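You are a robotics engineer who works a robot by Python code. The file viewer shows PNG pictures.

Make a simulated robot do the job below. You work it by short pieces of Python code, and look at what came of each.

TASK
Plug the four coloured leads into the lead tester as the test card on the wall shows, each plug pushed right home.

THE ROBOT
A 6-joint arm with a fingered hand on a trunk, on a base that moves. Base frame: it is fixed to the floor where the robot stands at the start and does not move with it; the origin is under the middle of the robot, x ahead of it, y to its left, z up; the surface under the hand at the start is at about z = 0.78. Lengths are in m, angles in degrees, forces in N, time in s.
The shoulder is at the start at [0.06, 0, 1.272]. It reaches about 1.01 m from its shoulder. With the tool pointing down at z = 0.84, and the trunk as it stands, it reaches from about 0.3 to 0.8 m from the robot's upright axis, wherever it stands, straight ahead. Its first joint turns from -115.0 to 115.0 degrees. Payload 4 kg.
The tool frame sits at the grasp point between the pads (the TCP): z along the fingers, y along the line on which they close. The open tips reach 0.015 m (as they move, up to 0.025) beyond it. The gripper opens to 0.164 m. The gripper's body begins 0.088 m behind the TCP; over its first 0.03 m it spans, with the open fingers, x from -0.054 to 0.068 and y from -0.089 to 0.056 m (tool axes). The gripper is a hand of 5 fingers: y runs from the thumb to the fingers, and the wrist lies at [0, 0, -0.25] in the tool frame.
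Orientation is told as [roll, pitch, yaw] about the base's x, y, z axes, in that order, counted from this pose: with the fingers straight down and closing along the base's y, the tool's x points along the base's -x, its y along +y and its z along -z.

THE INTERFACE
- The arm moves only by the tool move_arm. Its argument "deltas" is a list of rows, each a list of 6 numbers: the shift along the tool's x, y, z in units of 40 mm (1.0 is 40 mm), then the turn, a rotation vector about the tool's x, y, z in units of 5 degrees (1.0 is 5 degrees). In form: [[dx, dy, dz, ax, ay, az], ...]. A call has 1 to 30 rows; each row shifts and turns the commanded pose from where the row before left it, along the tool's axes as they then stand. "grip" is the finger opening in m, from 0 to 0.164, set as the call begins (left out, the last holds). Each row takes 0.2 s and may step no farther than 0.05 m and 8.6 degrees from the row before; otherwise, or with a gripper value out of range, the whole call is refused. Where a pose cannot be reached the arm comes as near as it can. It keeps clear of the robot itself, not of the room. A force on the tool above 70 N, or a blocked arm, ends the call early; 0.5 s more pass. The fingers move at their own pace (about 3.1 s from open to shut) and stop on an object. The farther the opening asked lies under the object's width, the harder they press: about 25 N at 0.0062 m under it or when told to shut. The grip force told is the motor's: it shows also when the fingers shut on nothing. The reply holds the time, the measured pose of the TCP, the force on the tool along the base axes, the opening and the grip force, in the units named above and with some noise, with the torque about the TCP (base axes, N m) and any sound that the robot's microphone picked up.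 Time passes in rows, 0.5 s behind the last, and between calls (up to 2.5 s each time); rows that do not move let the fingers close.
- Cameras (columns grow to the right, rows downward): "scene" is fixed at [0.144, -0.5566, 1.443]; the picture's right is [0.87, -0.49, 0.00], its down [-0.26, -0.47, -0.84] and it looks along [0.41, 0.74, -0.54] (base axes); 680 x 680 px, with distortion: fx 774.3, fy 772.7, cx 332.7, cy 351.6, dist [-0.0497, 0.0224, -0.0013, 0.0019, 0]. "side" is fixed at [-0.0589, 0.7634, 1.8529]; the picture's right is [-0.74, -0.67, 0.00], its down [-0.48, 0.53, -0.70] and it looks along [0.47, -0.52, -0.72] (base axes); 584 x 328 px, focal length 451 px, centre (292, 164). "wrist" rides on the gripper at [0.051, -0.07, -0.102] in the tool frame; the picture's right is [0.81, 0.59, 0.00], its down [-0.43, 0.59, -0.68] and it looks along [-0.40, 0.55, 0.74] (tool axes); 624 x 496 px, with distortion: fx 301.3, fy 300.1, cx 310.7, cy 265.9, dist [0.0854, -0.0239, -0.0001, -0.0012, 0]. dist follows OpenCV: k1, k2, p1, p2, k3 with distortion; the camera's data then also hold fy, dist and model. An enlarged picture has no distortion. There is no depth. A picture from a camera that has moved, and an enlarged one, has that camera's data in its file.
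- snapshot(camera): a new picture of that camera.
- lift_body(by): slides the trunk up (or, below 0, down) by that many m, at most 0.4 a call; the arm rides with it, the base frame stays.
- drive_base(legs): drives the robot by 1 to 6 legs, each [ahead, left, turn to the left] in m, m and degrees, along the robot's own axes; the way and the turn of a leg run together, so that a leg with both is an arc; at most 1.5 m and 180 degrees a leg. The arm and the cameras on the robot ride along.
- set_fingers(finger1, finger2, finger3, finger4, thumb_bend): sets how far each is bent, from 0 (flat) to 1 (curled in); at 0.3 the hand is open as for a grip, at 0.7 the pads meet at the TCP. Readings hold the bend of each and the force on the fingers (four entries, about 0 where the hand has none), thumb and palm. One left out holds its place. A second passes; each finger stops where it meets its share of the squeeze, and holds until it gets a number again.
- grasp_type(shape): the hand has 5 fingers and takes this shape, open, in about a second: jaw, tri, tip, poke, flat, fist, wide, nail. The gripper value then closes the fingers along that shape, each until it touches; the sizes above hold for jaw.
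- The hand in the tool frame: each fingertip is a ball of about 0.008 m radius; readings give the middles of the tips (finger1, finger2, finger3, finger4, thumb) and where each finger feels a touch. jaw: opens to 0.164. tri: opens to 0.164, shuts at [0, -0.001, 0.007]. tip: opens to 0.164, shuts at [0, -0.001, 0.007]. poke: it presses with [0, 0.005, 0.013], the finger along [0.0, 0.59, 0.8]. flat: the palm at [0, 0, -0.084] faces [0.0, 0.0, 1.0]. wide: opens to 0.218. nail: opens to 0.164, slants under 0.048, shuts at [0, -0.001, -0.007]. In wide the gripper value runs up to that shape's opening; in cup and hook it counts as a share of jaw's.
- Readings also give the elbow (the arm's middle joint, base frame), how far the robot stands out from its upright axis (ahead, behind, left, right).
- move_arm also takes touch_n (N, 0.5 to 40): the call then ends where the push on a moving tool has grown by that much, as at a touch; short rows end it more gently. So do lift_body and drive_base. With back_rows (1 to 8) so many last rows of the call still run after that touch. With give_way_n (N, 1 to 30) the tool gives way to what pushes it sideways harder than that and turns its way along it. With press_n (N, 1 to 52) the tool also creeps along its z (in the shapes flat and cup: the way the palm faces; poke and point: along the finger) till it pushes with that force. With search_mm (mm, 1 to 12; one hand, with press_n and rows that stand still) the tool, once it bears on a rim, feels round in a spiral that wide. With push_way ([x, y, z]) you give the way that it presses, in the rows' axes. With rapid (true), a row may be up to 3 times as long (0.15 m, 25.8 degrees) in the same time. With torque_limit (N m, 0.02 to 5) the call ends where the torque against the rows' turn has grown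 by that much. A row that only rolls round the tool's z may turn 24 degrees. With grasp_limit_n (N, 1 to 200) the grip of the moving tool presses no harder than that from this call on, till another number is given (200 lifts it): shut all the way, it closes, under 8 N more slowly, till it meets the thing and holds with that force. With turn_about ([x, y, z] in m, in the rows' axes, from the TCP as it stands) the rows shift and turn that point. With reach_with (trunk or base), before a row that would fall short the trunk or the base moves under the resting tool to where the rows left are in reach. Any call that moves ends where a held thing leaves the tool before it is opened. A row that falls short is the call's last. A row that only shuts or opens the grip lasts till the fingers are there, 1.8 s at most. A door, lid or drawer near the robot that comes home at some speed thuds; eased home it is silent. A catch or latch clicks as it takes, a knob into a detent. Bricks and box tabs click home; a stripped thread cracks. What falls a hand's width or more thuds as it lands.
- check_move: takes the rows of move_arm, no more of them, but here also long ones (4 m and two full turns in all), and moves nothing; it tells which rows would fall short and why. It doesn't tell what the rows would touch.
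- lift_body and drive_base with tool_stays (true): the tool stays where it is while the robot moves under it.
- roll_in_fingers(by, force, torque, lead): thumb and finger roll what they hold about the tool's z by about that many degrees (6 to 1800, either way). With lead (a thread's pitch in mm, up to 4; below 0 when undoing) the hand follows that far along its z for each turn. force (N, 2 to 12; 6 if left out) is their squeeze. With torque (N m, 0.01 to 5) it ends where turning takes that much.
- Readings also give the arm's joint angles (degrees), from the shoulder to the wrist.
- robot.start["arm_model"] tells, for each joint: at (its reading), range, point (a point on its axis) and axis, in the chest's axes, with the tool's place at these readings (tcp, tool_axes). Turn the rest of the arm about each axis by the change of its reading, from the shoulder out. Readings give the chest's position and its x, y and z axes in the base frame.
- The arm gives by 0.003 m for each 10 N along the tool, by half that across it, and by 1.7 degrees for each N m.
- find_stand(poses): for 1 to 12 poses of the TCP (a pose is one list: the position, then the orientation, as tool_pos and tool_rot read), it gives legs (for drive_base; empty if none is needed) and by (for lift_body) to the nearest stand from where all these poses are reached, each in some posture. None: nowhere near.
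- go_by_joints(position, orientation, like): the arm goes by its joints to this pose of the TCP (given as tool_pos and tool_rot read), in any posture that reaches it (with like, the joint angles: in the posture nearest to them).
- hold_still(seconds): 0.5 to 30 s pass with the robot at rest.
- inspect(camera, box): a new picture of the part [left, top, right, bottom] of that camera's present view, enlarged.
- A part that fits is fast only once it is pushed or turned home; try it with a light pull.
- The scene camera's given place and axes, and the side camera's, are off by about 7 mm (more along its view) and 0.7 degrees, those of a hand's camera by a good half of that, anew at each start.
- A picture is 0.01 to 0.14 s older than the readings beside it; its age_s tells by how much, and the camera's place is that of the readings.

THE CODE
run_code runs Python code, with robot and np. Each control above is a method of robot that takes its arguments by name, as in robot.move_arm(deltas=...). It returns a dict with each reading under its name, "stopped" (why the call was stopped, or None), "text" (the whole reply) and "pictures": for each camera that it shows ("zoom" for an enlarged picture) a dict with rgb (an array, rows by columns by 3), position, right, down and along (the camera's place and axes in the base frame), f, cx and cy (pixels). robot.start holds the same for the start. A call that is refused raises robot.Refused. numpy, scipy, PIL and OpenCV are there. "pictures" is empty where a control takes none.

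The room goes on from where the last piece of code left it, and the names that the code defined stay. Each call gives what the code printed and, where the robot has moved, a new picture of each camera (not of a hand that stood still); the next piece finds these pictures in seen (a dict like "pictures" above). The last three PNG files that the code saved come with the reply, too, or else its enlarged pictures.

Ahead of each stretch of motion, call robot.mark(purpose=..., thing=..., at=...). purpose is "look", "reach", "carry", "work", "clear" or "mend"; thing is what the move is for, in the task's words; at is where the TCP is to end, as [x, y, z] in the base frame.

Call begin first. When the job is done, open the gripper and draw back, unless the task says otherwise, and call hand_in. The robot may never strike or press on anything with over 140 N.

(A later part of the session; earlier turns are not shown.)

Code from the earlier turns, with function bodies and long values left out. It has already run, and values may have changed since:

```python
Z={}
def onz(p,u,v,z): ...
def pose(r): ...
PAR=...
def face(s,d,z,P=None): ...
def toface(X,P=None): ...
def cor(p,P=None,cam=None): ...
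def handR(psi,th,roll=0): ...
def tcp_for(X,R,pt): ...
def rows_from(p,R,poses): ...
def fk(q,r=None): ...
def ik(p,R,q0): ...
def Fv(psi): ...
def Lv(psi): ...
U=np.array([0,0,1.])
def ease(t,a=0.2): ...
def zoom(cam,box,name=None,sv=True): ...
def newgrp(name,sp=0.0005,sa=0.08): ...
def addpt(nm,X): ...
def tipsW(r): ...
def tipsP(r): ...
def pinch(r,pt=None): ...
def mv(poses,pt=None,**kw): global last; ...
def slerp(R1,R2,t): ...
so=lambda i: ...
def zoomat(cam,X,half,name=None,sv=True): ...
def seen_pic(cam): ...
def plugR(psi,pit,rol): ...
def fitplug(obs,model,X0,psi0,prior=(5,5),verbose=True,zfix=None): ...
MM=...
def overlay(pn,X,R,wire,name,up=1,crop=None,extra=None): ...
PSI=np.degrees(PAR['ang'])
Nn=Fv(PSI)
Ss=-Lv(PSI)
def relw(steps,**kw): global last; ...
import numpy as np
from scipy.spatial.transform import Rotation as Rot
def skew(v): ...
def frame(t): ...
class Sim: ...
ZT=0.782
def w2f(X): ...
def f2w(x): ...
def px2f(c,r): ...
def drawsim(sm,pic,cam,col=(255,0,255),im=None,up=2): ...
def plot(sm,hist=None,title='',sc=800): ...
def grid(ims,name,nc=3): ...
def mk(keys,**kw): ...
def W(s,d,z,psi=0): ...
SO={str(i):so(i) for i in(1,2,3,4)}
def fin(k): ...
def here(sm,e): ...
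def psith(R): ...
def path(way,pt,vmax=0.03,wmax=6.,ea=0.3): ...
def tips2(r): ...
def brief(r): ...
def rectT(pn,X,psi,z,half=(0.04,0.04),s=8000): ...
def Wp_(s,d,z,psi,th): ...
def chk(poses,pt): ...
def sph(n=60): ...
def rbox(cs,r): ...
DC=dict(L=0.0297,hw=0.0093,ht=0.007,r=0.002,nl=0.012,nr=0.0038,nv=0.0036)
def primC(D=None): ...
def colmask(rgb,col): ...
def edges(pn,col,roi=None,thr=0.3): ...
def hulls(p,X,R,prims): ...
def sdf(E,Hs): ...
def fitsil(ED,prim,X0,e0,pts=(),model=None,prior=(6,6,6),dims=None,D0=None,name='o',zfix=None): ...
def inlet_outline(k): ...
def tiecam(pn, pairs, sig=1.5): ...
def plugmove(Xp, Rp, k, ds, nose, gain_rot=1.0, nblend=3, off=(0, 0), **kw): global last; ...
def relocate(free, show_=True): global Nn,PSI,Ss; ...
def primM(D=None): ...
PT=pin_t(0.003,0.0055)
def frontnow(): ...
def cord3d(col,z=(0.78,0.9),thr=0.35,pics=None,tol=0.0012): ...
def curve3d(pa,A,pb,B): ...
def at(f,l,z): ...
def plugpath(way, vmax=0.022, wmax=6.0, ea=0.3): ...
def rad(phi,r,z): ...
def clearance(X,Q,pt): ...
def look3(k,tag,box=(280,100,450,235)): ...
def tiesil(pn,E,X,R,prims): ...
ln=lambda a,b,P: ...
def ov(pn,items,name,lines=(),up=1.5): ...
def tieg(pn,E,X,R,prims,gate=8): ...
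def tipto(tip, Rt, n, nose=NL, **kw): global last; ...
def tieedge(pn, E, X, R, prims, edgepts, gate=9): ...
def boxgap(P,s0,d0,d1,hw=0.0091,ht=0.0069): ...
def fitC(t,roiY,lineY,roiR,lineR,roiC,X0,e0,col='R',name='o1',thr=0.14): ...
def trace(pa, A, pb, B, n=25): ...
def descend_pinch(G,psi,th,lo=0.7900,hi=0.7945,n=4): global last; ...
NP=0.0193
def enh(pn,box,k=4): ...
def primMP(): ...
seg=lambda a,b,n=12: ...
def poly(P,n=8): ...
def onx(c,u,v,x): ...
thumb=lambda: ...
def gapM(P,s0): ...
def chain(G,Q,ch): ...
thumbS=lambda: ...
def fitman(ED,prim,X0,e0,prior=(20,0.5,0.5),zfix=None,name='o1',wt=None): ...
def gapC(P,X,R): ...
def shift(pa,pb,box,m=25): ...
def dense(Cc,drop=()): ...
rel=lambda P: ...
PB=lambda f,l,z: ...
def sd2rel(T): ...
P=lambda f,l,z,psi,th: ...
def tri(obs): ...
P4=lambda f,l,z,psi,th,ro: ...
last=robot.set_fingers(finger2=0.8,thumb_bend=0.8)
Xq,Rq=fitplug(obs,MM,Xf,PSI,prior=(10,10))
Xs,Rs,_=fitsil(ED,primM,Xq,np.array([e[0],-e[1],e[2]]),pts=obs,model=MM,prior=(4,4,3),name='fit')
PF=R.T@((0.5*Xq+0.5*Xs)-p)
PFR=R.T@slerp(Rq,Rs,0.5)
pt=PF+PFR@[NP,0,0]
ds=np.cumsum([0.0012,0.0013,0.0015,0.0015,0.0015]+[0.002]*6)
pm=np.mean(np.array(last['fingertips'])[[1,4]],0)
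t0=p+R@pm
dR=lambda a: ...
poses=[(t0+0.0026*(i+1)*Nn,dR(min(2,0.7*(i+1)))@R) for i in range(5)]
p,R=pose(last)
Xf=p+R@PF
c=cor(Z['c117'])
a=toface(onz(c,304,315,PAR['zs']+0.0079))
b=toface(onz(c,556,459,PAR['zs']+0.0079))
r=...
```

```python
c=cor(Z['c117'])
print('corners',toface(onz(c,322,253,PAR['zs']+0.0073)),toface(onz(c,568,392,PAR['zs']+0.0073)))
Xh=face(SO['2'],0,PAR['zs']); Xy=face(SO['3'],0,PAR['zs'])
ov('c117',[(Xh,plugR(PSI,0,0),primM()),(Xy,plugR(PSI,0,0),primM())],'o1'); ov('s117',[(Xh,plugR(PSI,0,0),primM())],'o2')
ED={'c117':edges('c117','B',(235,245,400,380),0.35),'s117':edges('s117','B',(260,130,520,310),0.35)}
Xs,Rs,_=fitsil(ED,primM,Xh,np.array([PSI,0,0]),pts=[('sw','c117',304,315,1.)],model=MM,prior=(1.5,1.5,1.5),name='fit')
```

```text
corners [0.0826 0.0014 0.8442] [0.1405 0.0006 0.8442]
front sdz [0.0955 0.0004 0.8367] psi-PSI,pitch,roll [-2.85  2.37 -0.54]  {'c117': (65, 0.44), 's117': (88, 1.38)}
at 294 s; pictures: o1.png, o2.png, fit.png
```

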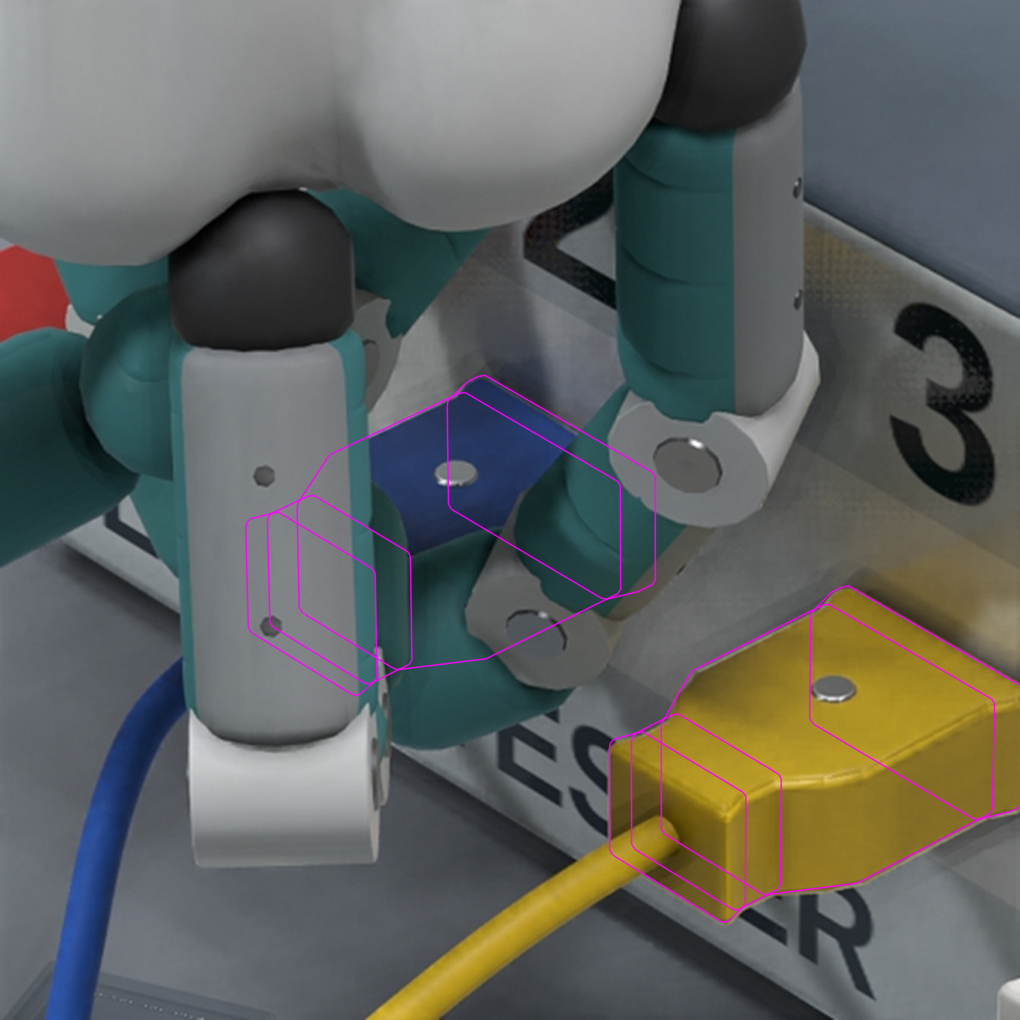

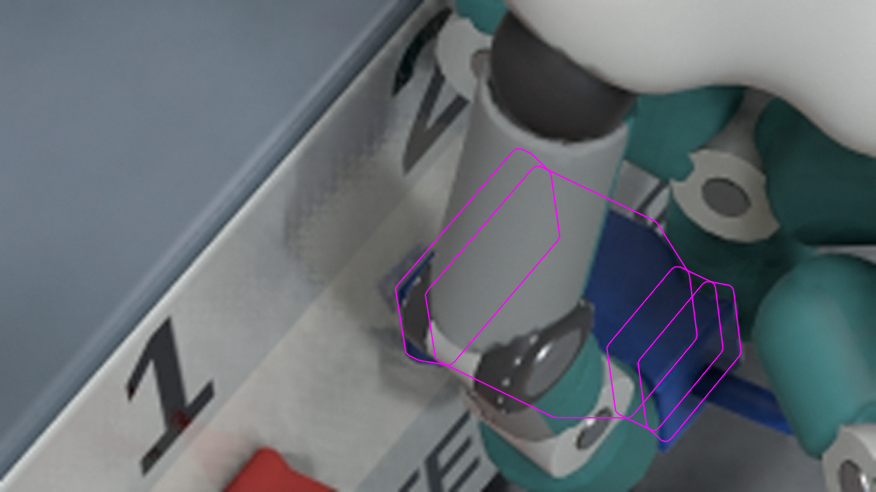

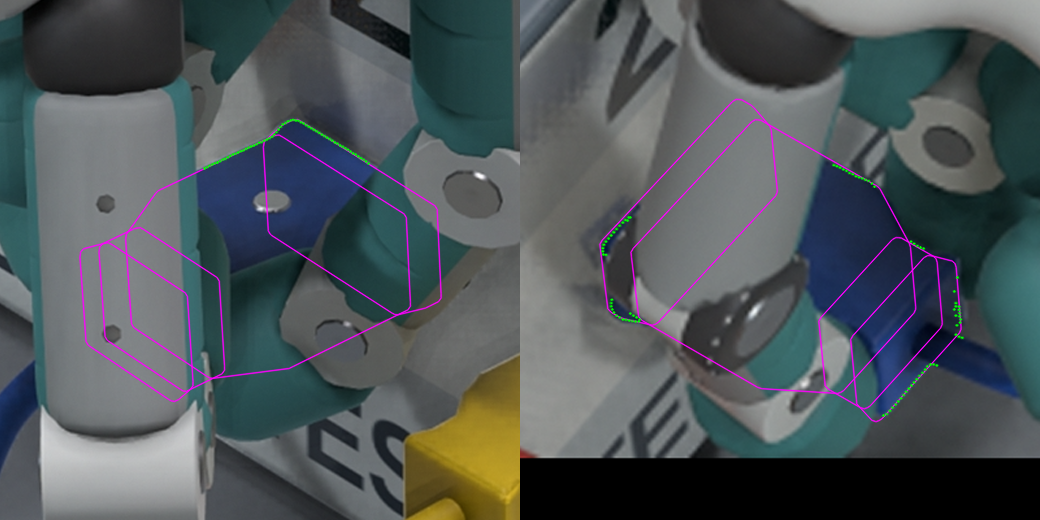

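```python
robot.mark(purpose='work',thing="light pull on blue lead's mains plug",at=[float(v) for v in pose(last)[0]-0.008*Nn])
r=relw([-0.003*Nn+0.0003*Ss,-0.003*Nn+0.0003*Ss,-0.002*Nn+0.0002*U,-0.0012*Nn,0*Nn,0*Nn]); print(frontnow())
zoomat('scene',Xf-0.01*Nn,38,'c118'); zoomat('wrist',Xf,100,'w118'); print(shift('c117','c118',(284,298,324,332)),shift('c117','c118',(536,442,576,476)))
```

```text
stopped None | sdz [0.0971 0.0336 0.8386] | psi,th,roll [23.99 14.01  6.72] | F [2.5, 2.3, 0.9] [2.03, 2.39, 0.28] M [0.02, 0.0, -0.04] ff [0.0, 10.8, 0.0, 0.0, 12.3, 0.0] bend [1.0, 0.7, 0.75, 0.75, 0.7] t 295.6
    ['touch: [-, [0.0027, 0.0069, 0.0078], -, -, [0.0012, -0.0114, 0.0083]]']
    thumb,f2 [ 0.0047 -0.0162  0.0087 -0.0005  0.0121  0.0047] z [0.8379 0.8371]
[0.0952 0.0008 0.837 ]
(array([3.1428, 0.842 ]), np.float32(0.9903115)) (array([0.1377, 0.0103]), np.float32(0.9813641))
at 296 s; pictures: scene, wrist, side, c118.png, w118.png
```

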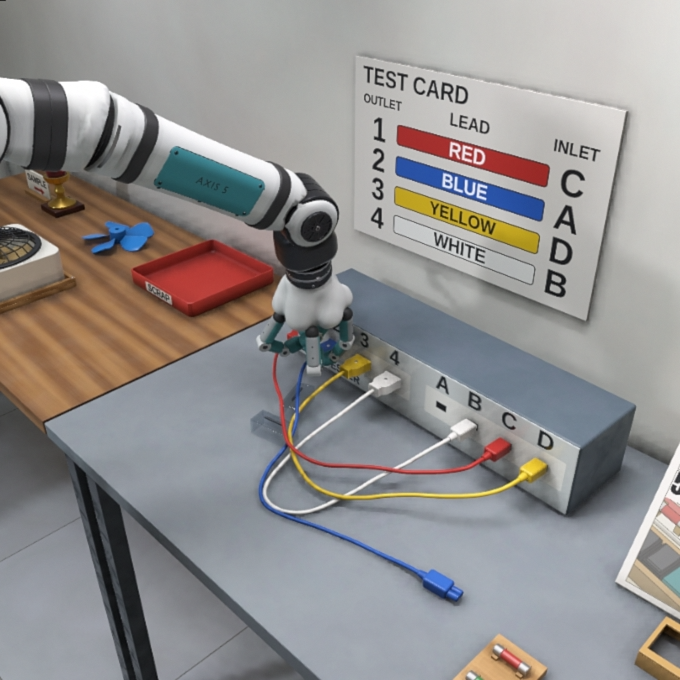

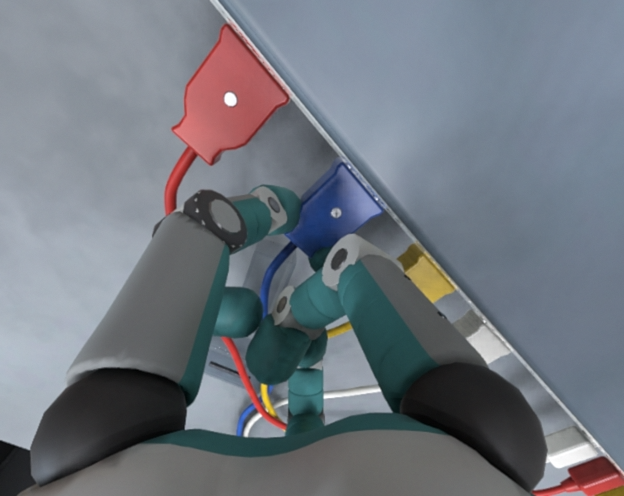

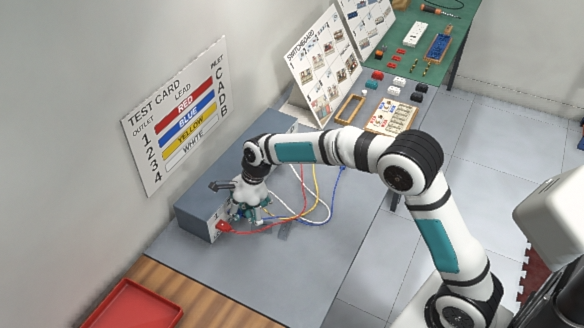

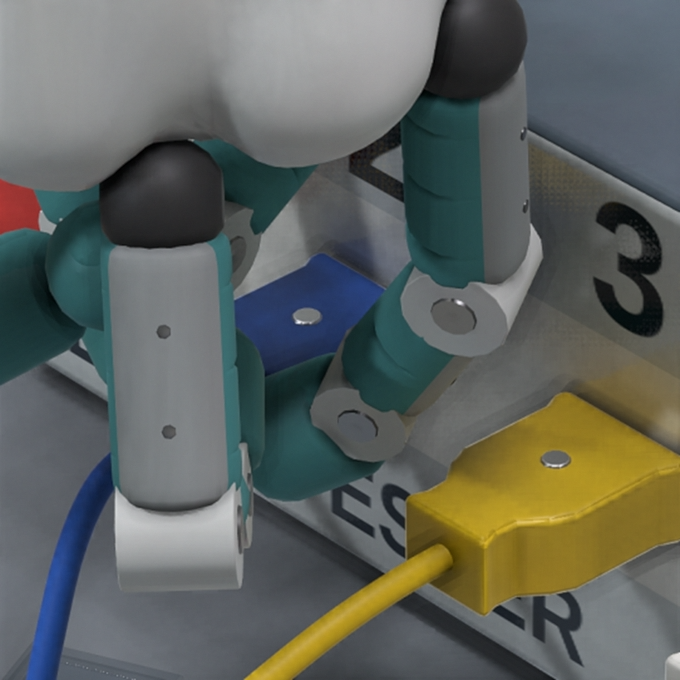

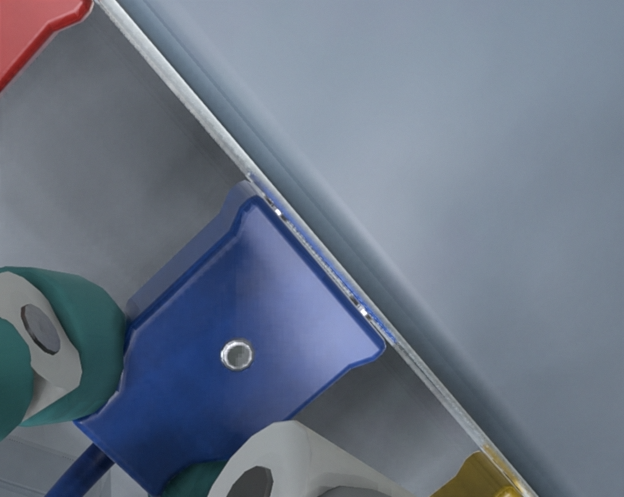

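```python
zoom('wrist',[200,10,320,105],'w119'); zoom('wrist',[310,145,410,225],'w120'); zoom('wrist',[380,225,480,305],'w121')
```

```text
at 296 s; pictures: w119.png, w120.png, w121.png
```

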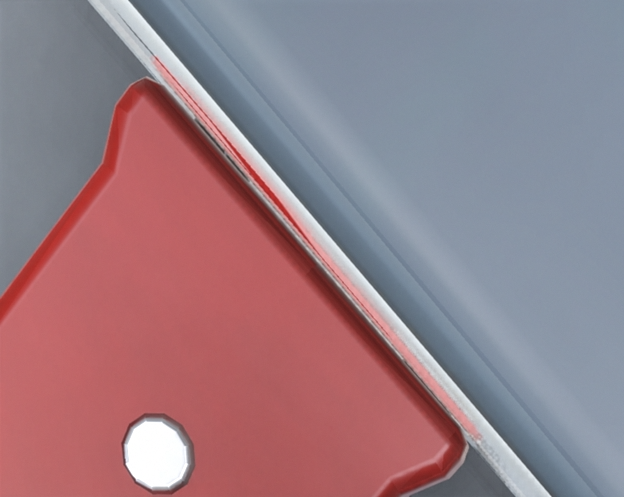

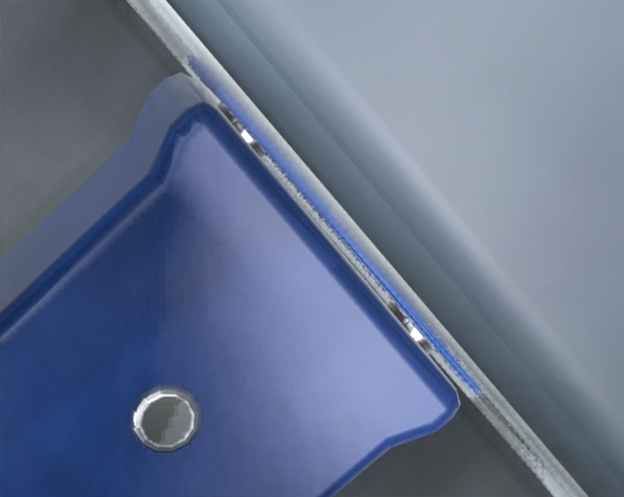

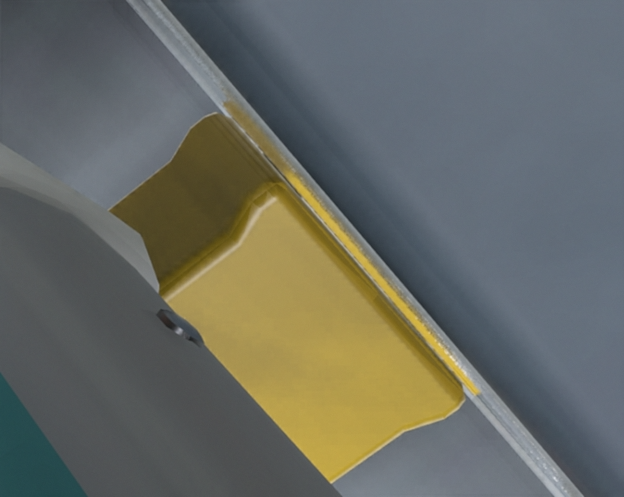

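```python
p,R=pose(last); pm=np.mean(np.array(last['fingertips'])[[1,4]],0); t0=p+R@pm
dY=lambda a:Rot.from_rotvec(U*np.radians(a)).as_matrix()
poses=[(t0+d*Nn+0.0004*Ss*min(1,(i+1)/3)+0.0004*U*min(1,(i+1)/3),dY(min(3,1.0*(i+1)))@R) for i,d in enumerate(np.cumsum([0.0025,0.0025,0.002,0.002,0.0015,0.0012]))]
robot.mark(purpose='work',thing="push blue lead's mains plug right home in outlet 2",at=[float(v) for v in p+0.004*Nn])
r=mv(poses,pm,touch_n=23); brief(r); print('front',frontnow())
zoomat('scene',Xf-0.01*Nn,38,'c122'); zoom('wrist',[305,150,405,230],'w122'); print(shift('c118','c122',(287,299,327,333)),shift('c118','c122',(536,442,576,476)))
```

```text
stopped None | pinch [0.5925 0.2775 0.8373] want [0.5992 0.2777 0.8379] | psi,th,roll [27.28 13.53  6.58] | F [-15.8, -2.4, 1.5] None ff [0.0, 12.1, 0.1, 0.0, 17.2, 0.1] t 297.0
    ['touch: [-, [0.0006, 0.0081, 0.0089], -, -, [0.0021, -0.0129, 0.008]]', "joints allow a turn about the tool's z of: [90.0, -250.0]"]
stopped None | sdz [0.0962 0.0284 0.8384] | psi,th,roll [27.28 13.53  6.58] | F [-15.8, -2.4, 1.5] None M [-0.04, 0.07, 0.18] ff [0.0, 12.1, 0.1, 0.0, 17.2, 0.1] bend [1.0, 0.7, 0.75, 0.75, 0.7] t 297.0
    ['touch: [-, [0.0006, 0.0081, 0.0089], -, -, [0.0021, -0.0129, 0.008]]']
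    thumb,f2 [ 0.0047 -0.0162  0.0087 -0.004   0.012   0.0037] z [0.8376 0.8371]
front [ 0.0924 -0.0042  0.8365]
(array([ 0.89  , -0.2142]), np.float32(0.98780376)) (array([ 0.1949, -0.0244]), np.float32(0.9118555))
at 297 s; pictures: scene, wrist, side, c122.png, w122.png
```

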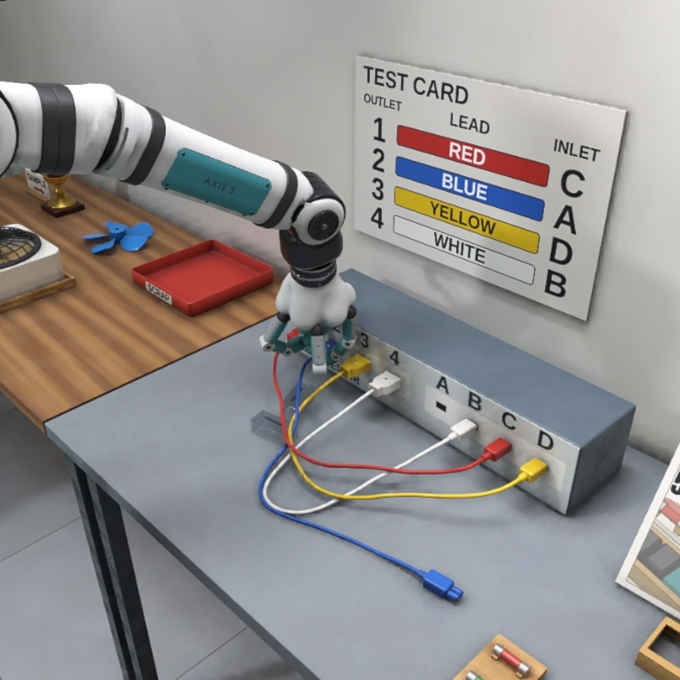

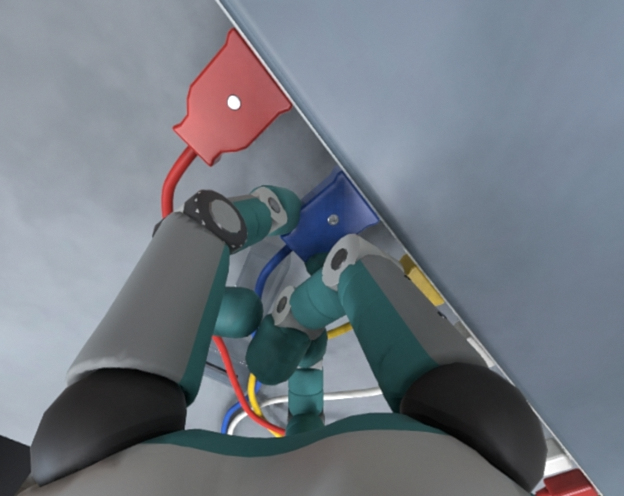

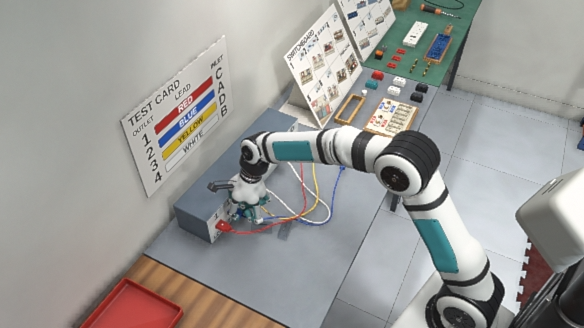

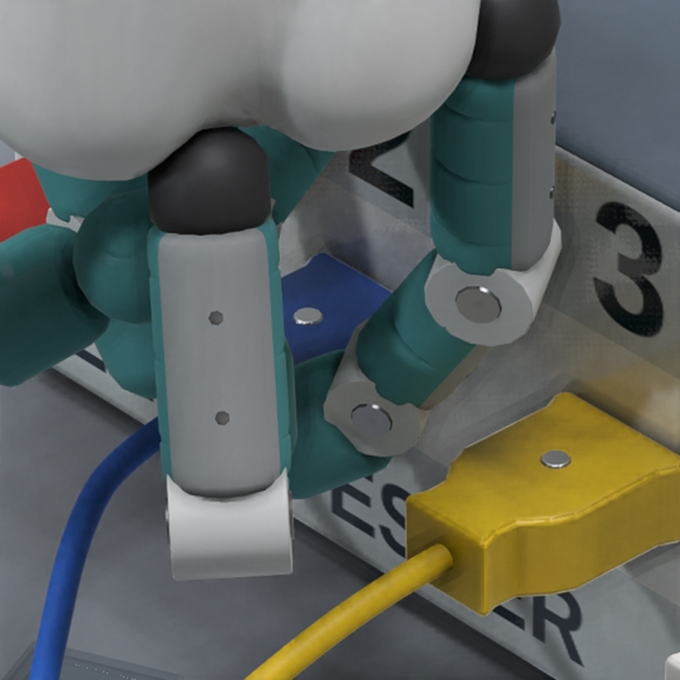

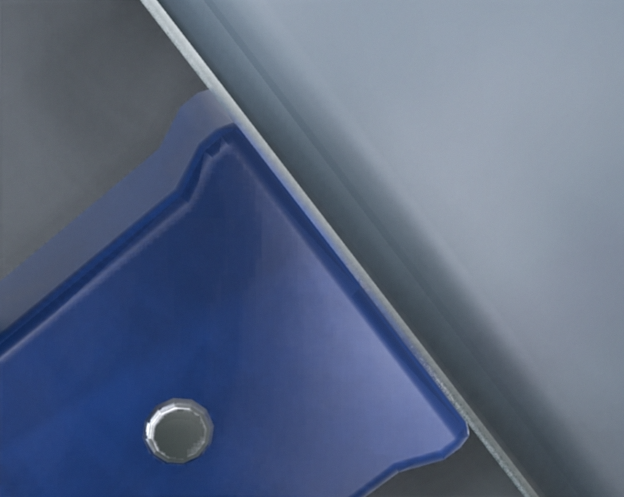

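```python
zoom('wrist',[165,15,465,255],'w123'); zoomat('side',Xf-0.012*Nn,20,'s123'); zoomat('scene',face(0.1,0.015,PAR['zs']+0.003),19,'c123')
```

```text
at 297 s; pictures: w123.png, s123.png, c123.png
```

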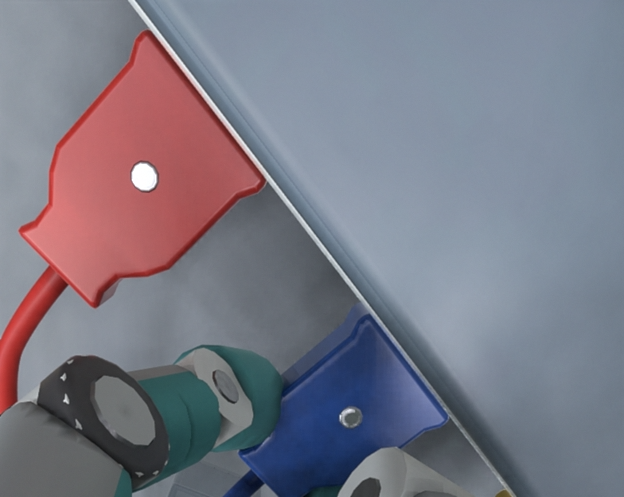

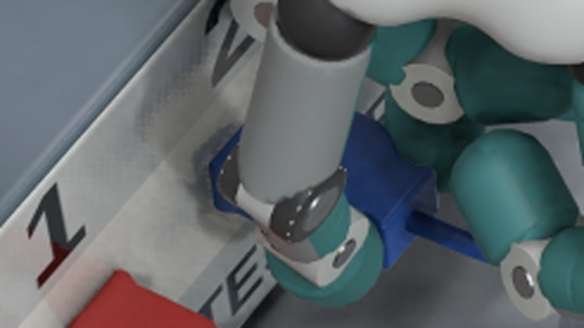

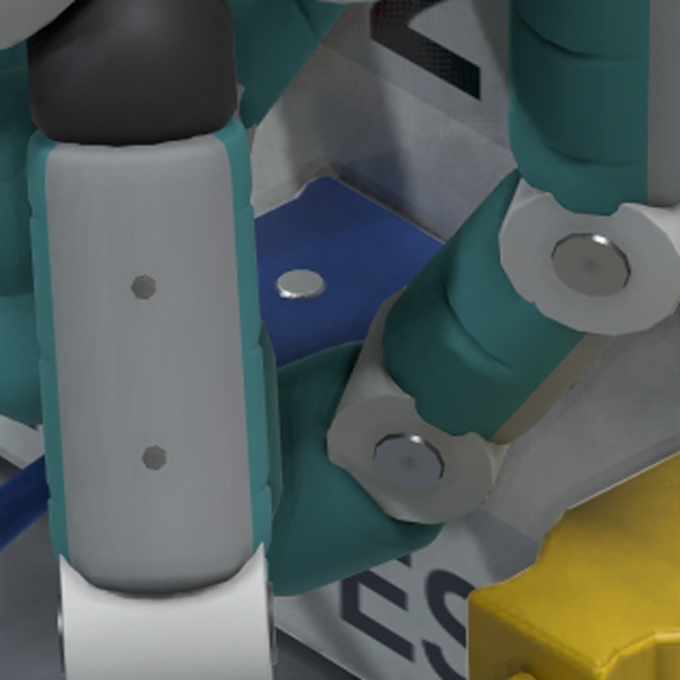

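```python
Xr=face(SO['1'],0.0002,PAR['zs']); R0_=plugR(PSI,0,0)
zoomat('scene',Xr-0.015*Nn,19,'c124',sv=False)
tiecam('w123',[(Xr+R0_@np.array(MM['sw']),(144.5,176))],sig=0.5)
ED={'w123':edges('w123','R',(10,20,280,270),0.3)}
Xr2,Rr2,_=fitsil(ED,primM,Xr,np.array([PSI,0,0]),pts=[('sw','w123',144.5,176,1.)],model=MM,prior=(1,1,1),zfix=PAR['zs'],name='fit0')
ED={'w123':edges('w123','B',(235,295,455,470),0.35),'c123':edges('c123','B',(258,165,440,260),0.35),'s123':edges('s123','B',(200,100,445,275),0.35)}
Xs,Rs,_=fitsil(ED,primM,Xh,np.array([PSI,0,0]),pts=[('sw','c123',300.5,283,1.5),('sw','w123',350.5,417,1.)],model=MM,prior=(3,3,3),name='fit')
X_,e_=tri([('c123',300.5,283),('w123',350.5,417)]); print('screw',toface(X_),e_)
```

```text
tie w123 [-1.07  0.17 -0.18] [0.01 0.07 0.04] res [-0.1  0. ]
front sdz [0.0371 0.0003 0.836 ] psi-PSI,pitch,roll [ 0.24 -0.31  0.55]  {'w123': (253, 0.59)}
front sdz [0.0959 0.0003 0.8367] psi-PSI,pitch,roll [-1.57  1.22 -0.81]  {'w123': (86, 1.7), 'c123': (92, 0.99), 's123': (104, 1.42)}
screw [0.0949 0.0157 0.8438] [array([-2.3,  0.1]), array([ 1.3, -0.1])]
at 297 s; pictures: fit0.png, fit.png
```

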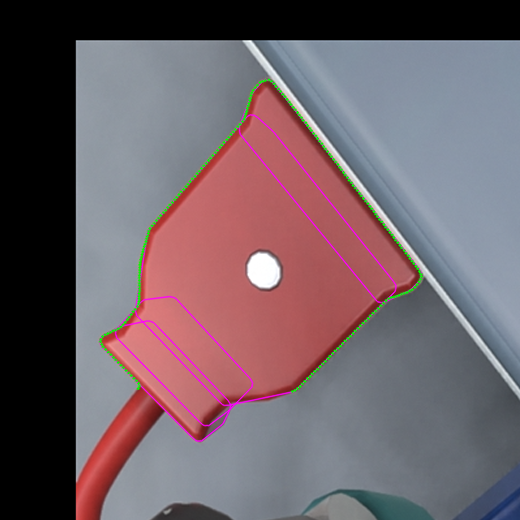

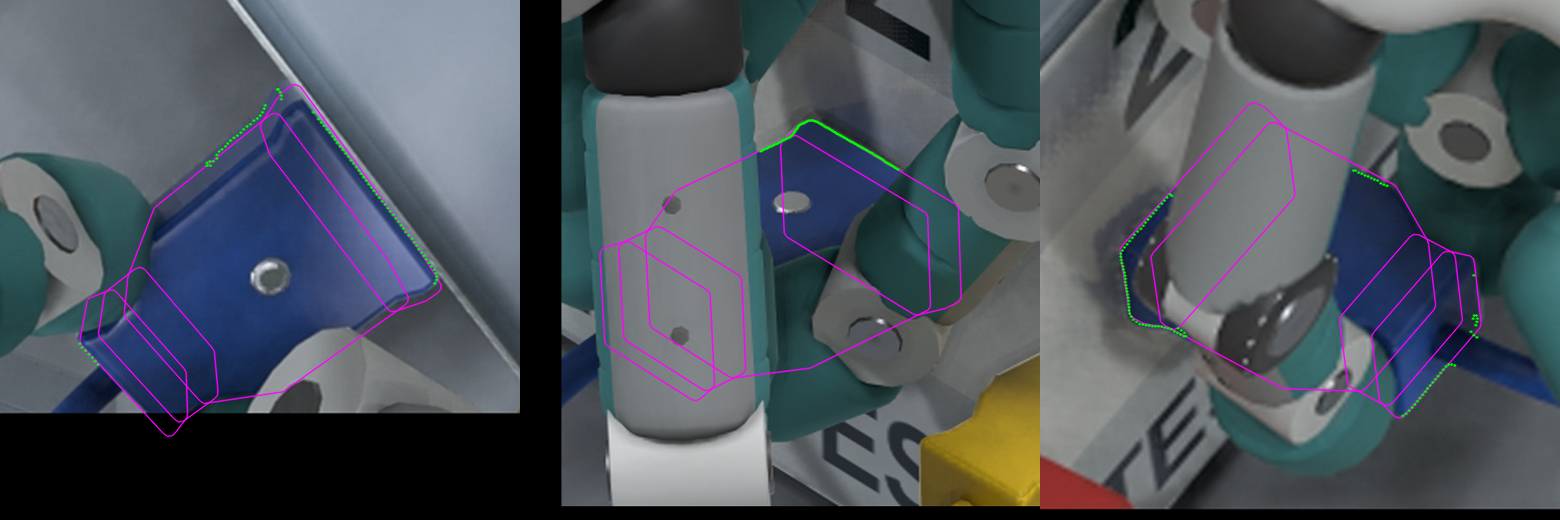

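```python
p,R=pose(last); pm=np.mean(np.array(last['fingertips'])[[1,4]],0); t0=p+R@pm
poses=[(t0-d*Nn+0.0005*U*min(1,(i+1)/3),dY(-min(3,1.0*(i+1)))@R) for i,d in enumerate(np.cumsum([0.003,0.0035,0.003,0.002,0.001,0,0]))]
robot.mark(purpose='work',thing="light pull on blue lead's mains plug",at=[float(v) for v in p-0.006*Nn])
r=mv(poses,pm); brief(r)
zoomat('scene',Xf-0.01*Nn,38,'c125',sv=False); print(shift('c122','c125',(294,299,327,333)))
robot.mark(purpose='clear',thing="blue lead's mains plug",at=[float(v) for v in pose(last)[0]+0.05*U])
last=robot.set_fingers(finger2=0.64,thumb_bend=0.625); brief(last)
zoom('wrist',[310,140,410,220],'w126'); zoom('scene',[395,540,485,630],'c126'); zoom('side',[300,135,390,186],'s126')
```

```text
stopped None | pinch [0.587  0.2754 0.8383] want [0.5786 0.274  0.8378] | psi,th,roll [23.79 14.17  6.56] | F [4.9, 0.5, -0.9] [4.37, 1.71, -0.4] ff [0.1, 11.1, 0.0, 0.1, 11.4, 0.0] t 298.5
    ['touch: [-, [0.0029, 0.0073, 0.0079], -, -, [0.0013, -0.0108, 0.0077]]', "joints allow a turn about the tool's z of: [90.0, -250.0]"]
stopped None | sdz [0.0968 0.0325 0.8393] | psi,th,roll [23.79 14.17  6.56] | F [4.9, 0.5, -0.9] [4.37, 1.71, -0.4] M [-0.02, 0.0, -0.03] ff [0.1, 11.1, 0.0, 0.1, 11.4, 0.0] bend [1.0, 0.69, 0.75, 0.75, 0.7] t 298.5
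    ['touch: [-, [0.0029, 0.0073, 0.0079], -, -, [0.0013, -0.0108, 0.0077]]']
    thumb,f2 [ 0.0047 -0.0162  0.0087 -0.0002  0.0133  0.0044] z [0.8385 0.8381]
(array([ 1.3332, -1.8713]), np.float32(0.9872984))
stopped None | sdz [0.0974 0.0342 0.8387] | psi,th,roll [23.95 13.88  6.66] | F [-0.9, -0.3, -0.4] [0.97, 0.16, -0.07] M [-0.01, -0.02, -0.02] ff [0.1, 0.0, 0.1, 0.0, 0.0, 0.0] bend [1.0, 0.64, 0.75, 0.75, 0.62] t 299.7
    thumb,f2 [ 0.0065 -0.0207  0.0047  0.0064  0.0193  0.0065] z [0.8427 0.8363]
at 300 s; pictures: scene, wrist, side, w126.png, c126.png, s126.png
```

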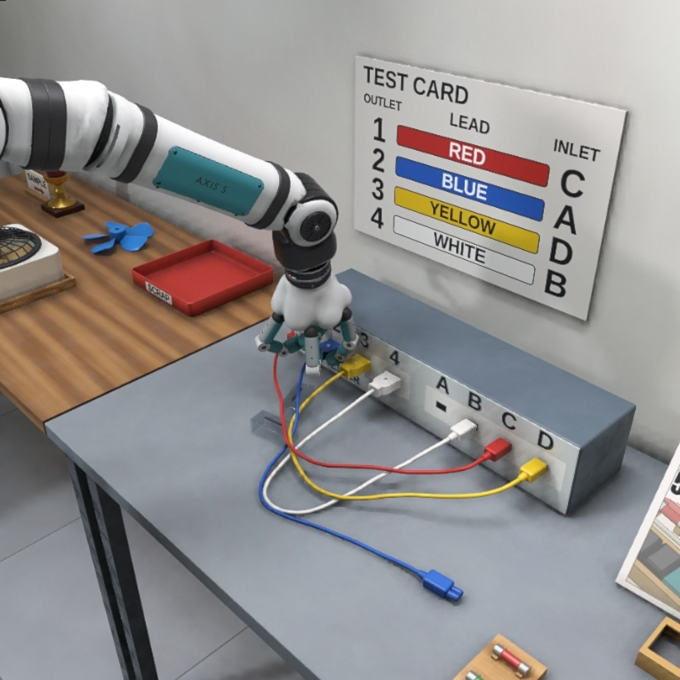

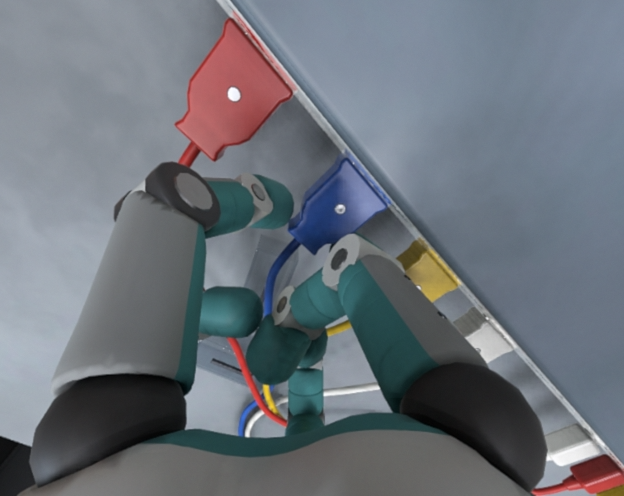

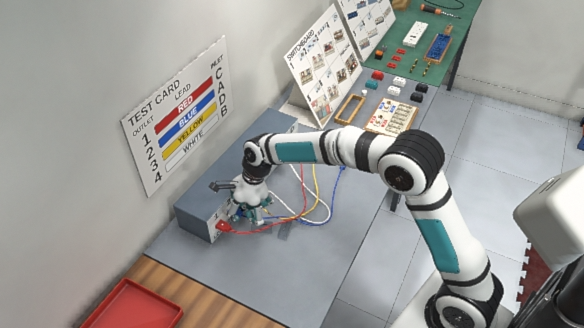

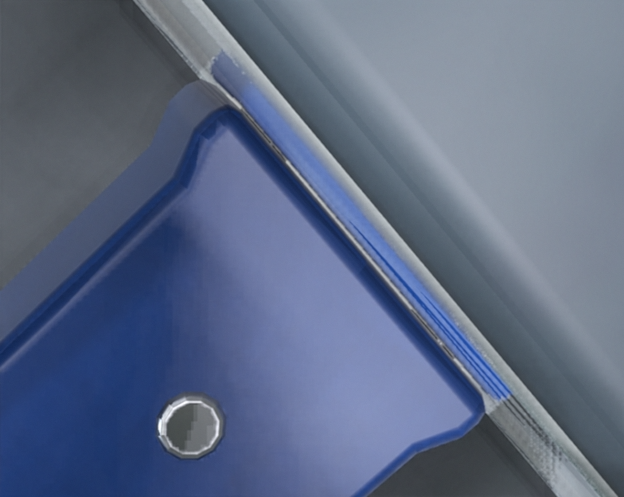

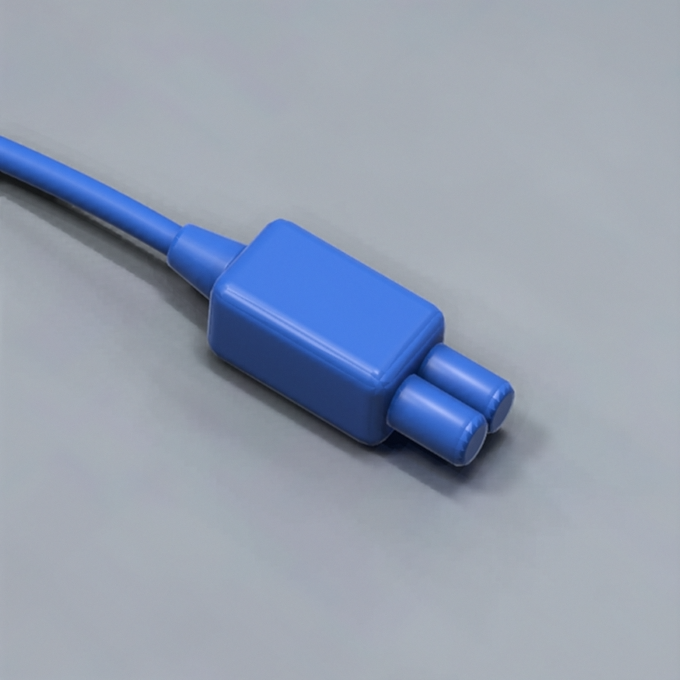

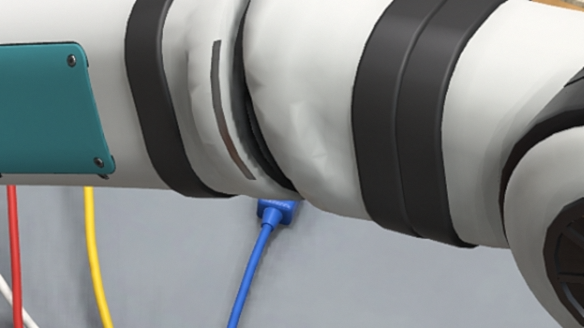

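```python
print(DC if 'DC' in globals() else '')
X0=onz(cor(Z['c126']),415,385,0.7887)
ED={'c126':edges('c126','B',(205,205,530,480),0.35),'s126':edges('s126','B',(250,203,300,225),0.35)}
Xc,Rc,_=fitsil(ED,primC,X0,np.array([PSI-85,0,0]),prior=(15,3,3),zfix=0.7887,name='fit')
e=Rot.from_matrix(Rc).as_euler('ZYX',degrees=True); psiC=e[0]; print(Xc,psiC)
G=Xc-0.023*Fv(psiC)+0.002*Lv(psiC); G[2]=0.7925
for th in (23,18): 
    q=np.array(last['joint angles'])
    for t in np.linspace(0.1,1,10): q=ik(tcp_for(pinch(last)+(G-pinch(last))*t,handR(24+(psiC-24)*t,th),PT),handR(24+(psiC-24)*t,th),q)
    print(th,q.round(1))
print(last['robot x, y, heading'])
```

```text
{'L': np.float64(0.029642306067641296), 'hw': np.float64(0.009143681362611136), 'ht': np.float64(0.006854325400921621), 'r': 0.002, 'nl': np.float64(0.01248410459260149), 'nr': np.float64(0.003751927751930411), 'nv': np.float64(0.0036417930067783647)}
front sdz [0.4793 0.1872 0.7887] psi-PSI,pitch,roll [-83.22   1.82   3.87]  {'c126': (343, 1.29), 's126': (23, 0.77)}
[ 0.5215 -0.1325  0.7887] -70.76898929267192
23 [ 18.5  27.4  -0.  102.7 -29.3  39.  181.3]
18 [ 20.2  28.5  -0.   99.7 -20.8  42.  172.7]
[-0.0792, 0.1558, -0.1]
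at 300 s; pictures: fit.png
```

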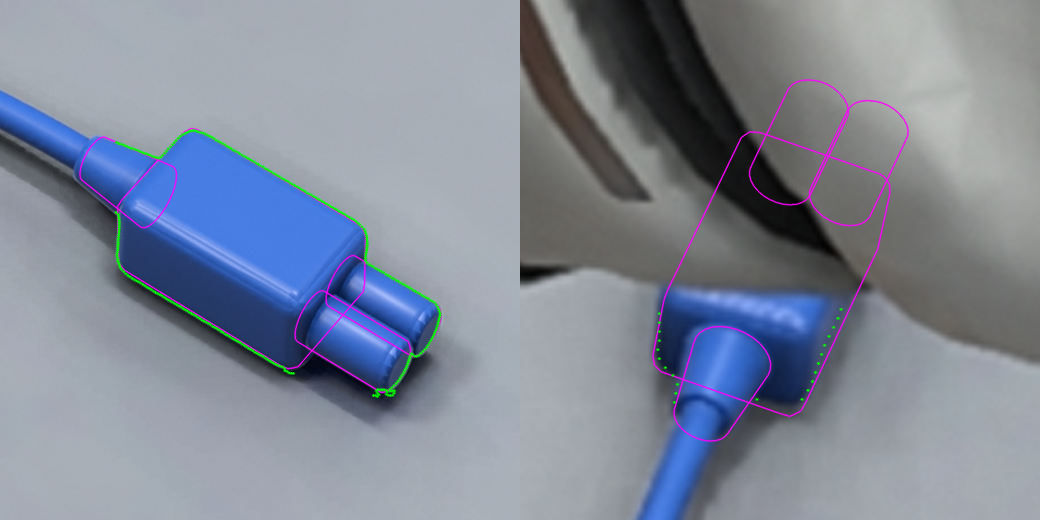

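```python
def J(Gp,psi,th,d=(0,0,0),roll=-1.5):
    q=np.array(last['joint angles']); X0=pinch(last); a=psith(pose(last)[1])
    for t in np.linspace(0.1,1,10):
        Q=handR(a[0]+(psi-a[0])*t,th,roll); q=ik(tcp_for(X0+(Gp-X0)*t-np.array(d)*t,Q,PT),Q,q)
    return q.round(0)
for d in ((0,0,0),(0,0,-0.1),(0,0,-0.15),(0,0,-0.2),(0,0,-0.25),(-0.022,0.1,0),(-0.033,0.15,0)):
    print(d,J(G,psiC,23,d),J(G,psiC,20,d)[6],'at A',J(face(SO['A'],0.03,0.8369),PSI,23,d))
print(last['text'].split('elbow')[1])
for uv in ((45,425),(330,678),(0,382)): print(onz(cor(seen['scene'],cam='scene'),*uv,ZT))
```

```text
(0, 0, 0) [ 18.  28.   0. 102. -30.  41. 181.] 176.0 at A [ 9. 28.  0. 94. 12. 36. 77.]
(0, 0, -0.1) [ 18.  20.  -0.  97. -24.  52. 174.] 170.0 at A [ 9. 22.  0. 88. 10. 48. 81.]
(0, 0, -0.15) [ 18.  18.  -0.  93. -23.  58. 170.] 167.0 at A [ 9. 21. -0. 83.  9. 55. 82.]
(0, 0, -0.2) [ 18.  16.   0.  89. -21.  64. 168.] 165.0 at A [ 9. 20.  0. 77.  8. 61. 83.]
(0, 0, -0.25) [ 18.  15.  -0.  83. -20.  70. 165.] 163.0 at A [ 9. 20. -0. 69.  8. 69. 84.]
(-0.022, 0.1, 0) [ 27.  36.  -0.  88. -25.  42. 169.] 164.0 at A [18. 35.  0. 83. 16. 42. 67.]
(-0.033, 0.15, 0) [ 30.  41.   0.  80. -23.  44. 162.] 159.0 at A [22. 40. -0. 76. 17. 46. 63.]
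: [0.1755, 0.1796, 1.2585]
trunk travel left (down, up): [-0.491, 0.499]
robot x, y, heading: [-0.0792, 0.1558, -0.1]
stands out: [0.708, 0.344, 0.317, 0.316]
chest position: [-0.0798, 0.1597, 0.9621]
chest axes: [[1.0, -0.0043, -0.0017], [0.0043, 1.0, -0.0011], [0.0017, 0.0011, 1.0]]
[0.2117 0.3813 0.782 ]
[ 0.3633 -0.1568  0.782 ]
[0.1746 0.5231 0.782 ]
at 300 s; pictures: none, as the robot has not moved
```

```python
thC=15.; psiH=psiC+0.8
way=[(face(0.0965,0.039,0.864),24,14,6),(face(0.12,0.07,0.902),18,15,3),(face(0.30,0.15,0.902),-30,15,0),(G+0.06*U-0.02*Fv(psiC),-65,15,-1),(G+0.022*U,psiH,thC,-1.5)]
poses=path(way,PT,vmax=0.03,wmax=6,ea=0.25); print(len(poses)); ok=chk(poses,PT); print(J(G,psiH,thC))
```

```text
25
every row is in reach | joints min [ -7.  11.  -0.  93. -17.  47.  83.] max [ 21.  28.   0. 107.  14.  51. 167.]
[ 21.  30.  -0.  97. -17.  46. 168.]
at 300 s; pictures: scene, wrist, side
```

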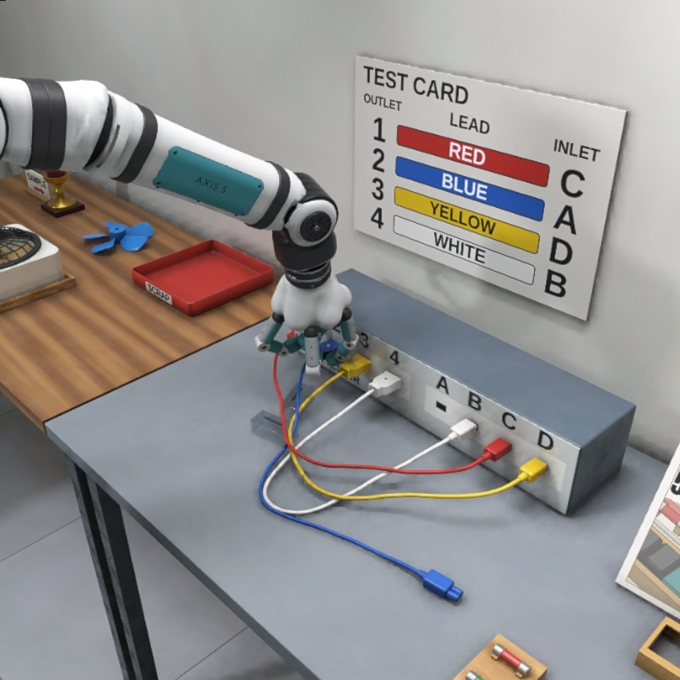

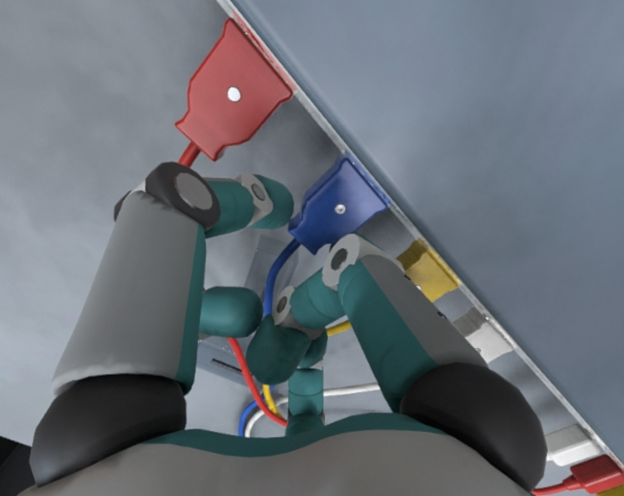

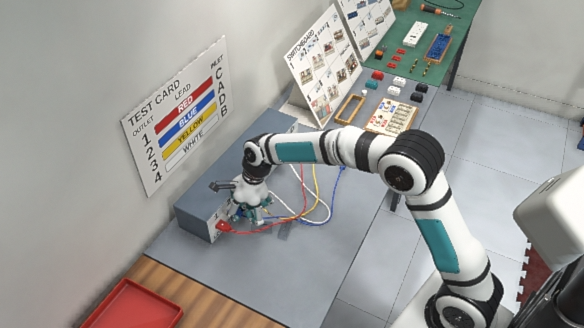

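```python
robot.mark(purpose='reach',thing="blue lead's connector",at=[float(v) for v in tcp_for(G,handR(psiH,thC,-1.5),PT)])
r=mv(poses,PT); brief(r)
if r['stopped'] is None:
    last=robot.set_fingers(finger2=0.612,thumb_bend=0.62); brief(last)
    zoomat('wrist',Xc-0.012*Fv(psiC),110,'w127'); zoomat('scene',Xc-0.015*Fv(psiC)+0.008*U,55,'c127'); zoom('scene',[235,300,415,480],'c128')
```

```text
stopped None | pinch [ 0.5148 -0.1109  0.8151] want [ 0.5158 -0.1102  0.8145] | psi,th,roll [-69.89  14.89  -1.12] | F [-0.1, -0.3, 0.5] None ff [0.0, 0.1, 0.1, 0.0, 0.0, 0.1] t 305.1
    ["joints allow a turn about the tool's z of: [0.0, -340.0]"]
stopped None | sdz [0.4567 0.1891 0.8151] | psi,th,roll [-69.89  14.89  -1.12] | F [-0.1, -0.3, 0.5] None M [0.01, 0.0, -0.01] ff [0.0, 0.1, 0.1, 0.0, 0.0, 0.1] bend [1.0, 0.64, 0.75, 0.75, 0.62] t 305.1
    thumb,f2 [ 0.0065 -0.0207  0.0047  0.0064  0.0193  0.0065] z [0.8163 0.8154]
stopped None | sdz [0.4565 0.1889 0.8152] | psi,th,roll [-69.89  14.89  -1.12] | F [-0.4, 0.5, 0.4] [-0.14, -0.27, 0.18] M [0.0, -0.01, 0.0] ff [0.0, 0.1, 0.0, 0.0, 0.0, 0.1] bend [1.0, 0.61, 0.75, 0.75, 0.62] t 306.0
    thumb,f2 [ 0.0065 -0.0207  0.0047  0.0083  0.0265  0.0062] z [0.8164 0.8164]
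at 306 s; pictures: scene, wrist, side, w127.png, c127.png, c128.png
```

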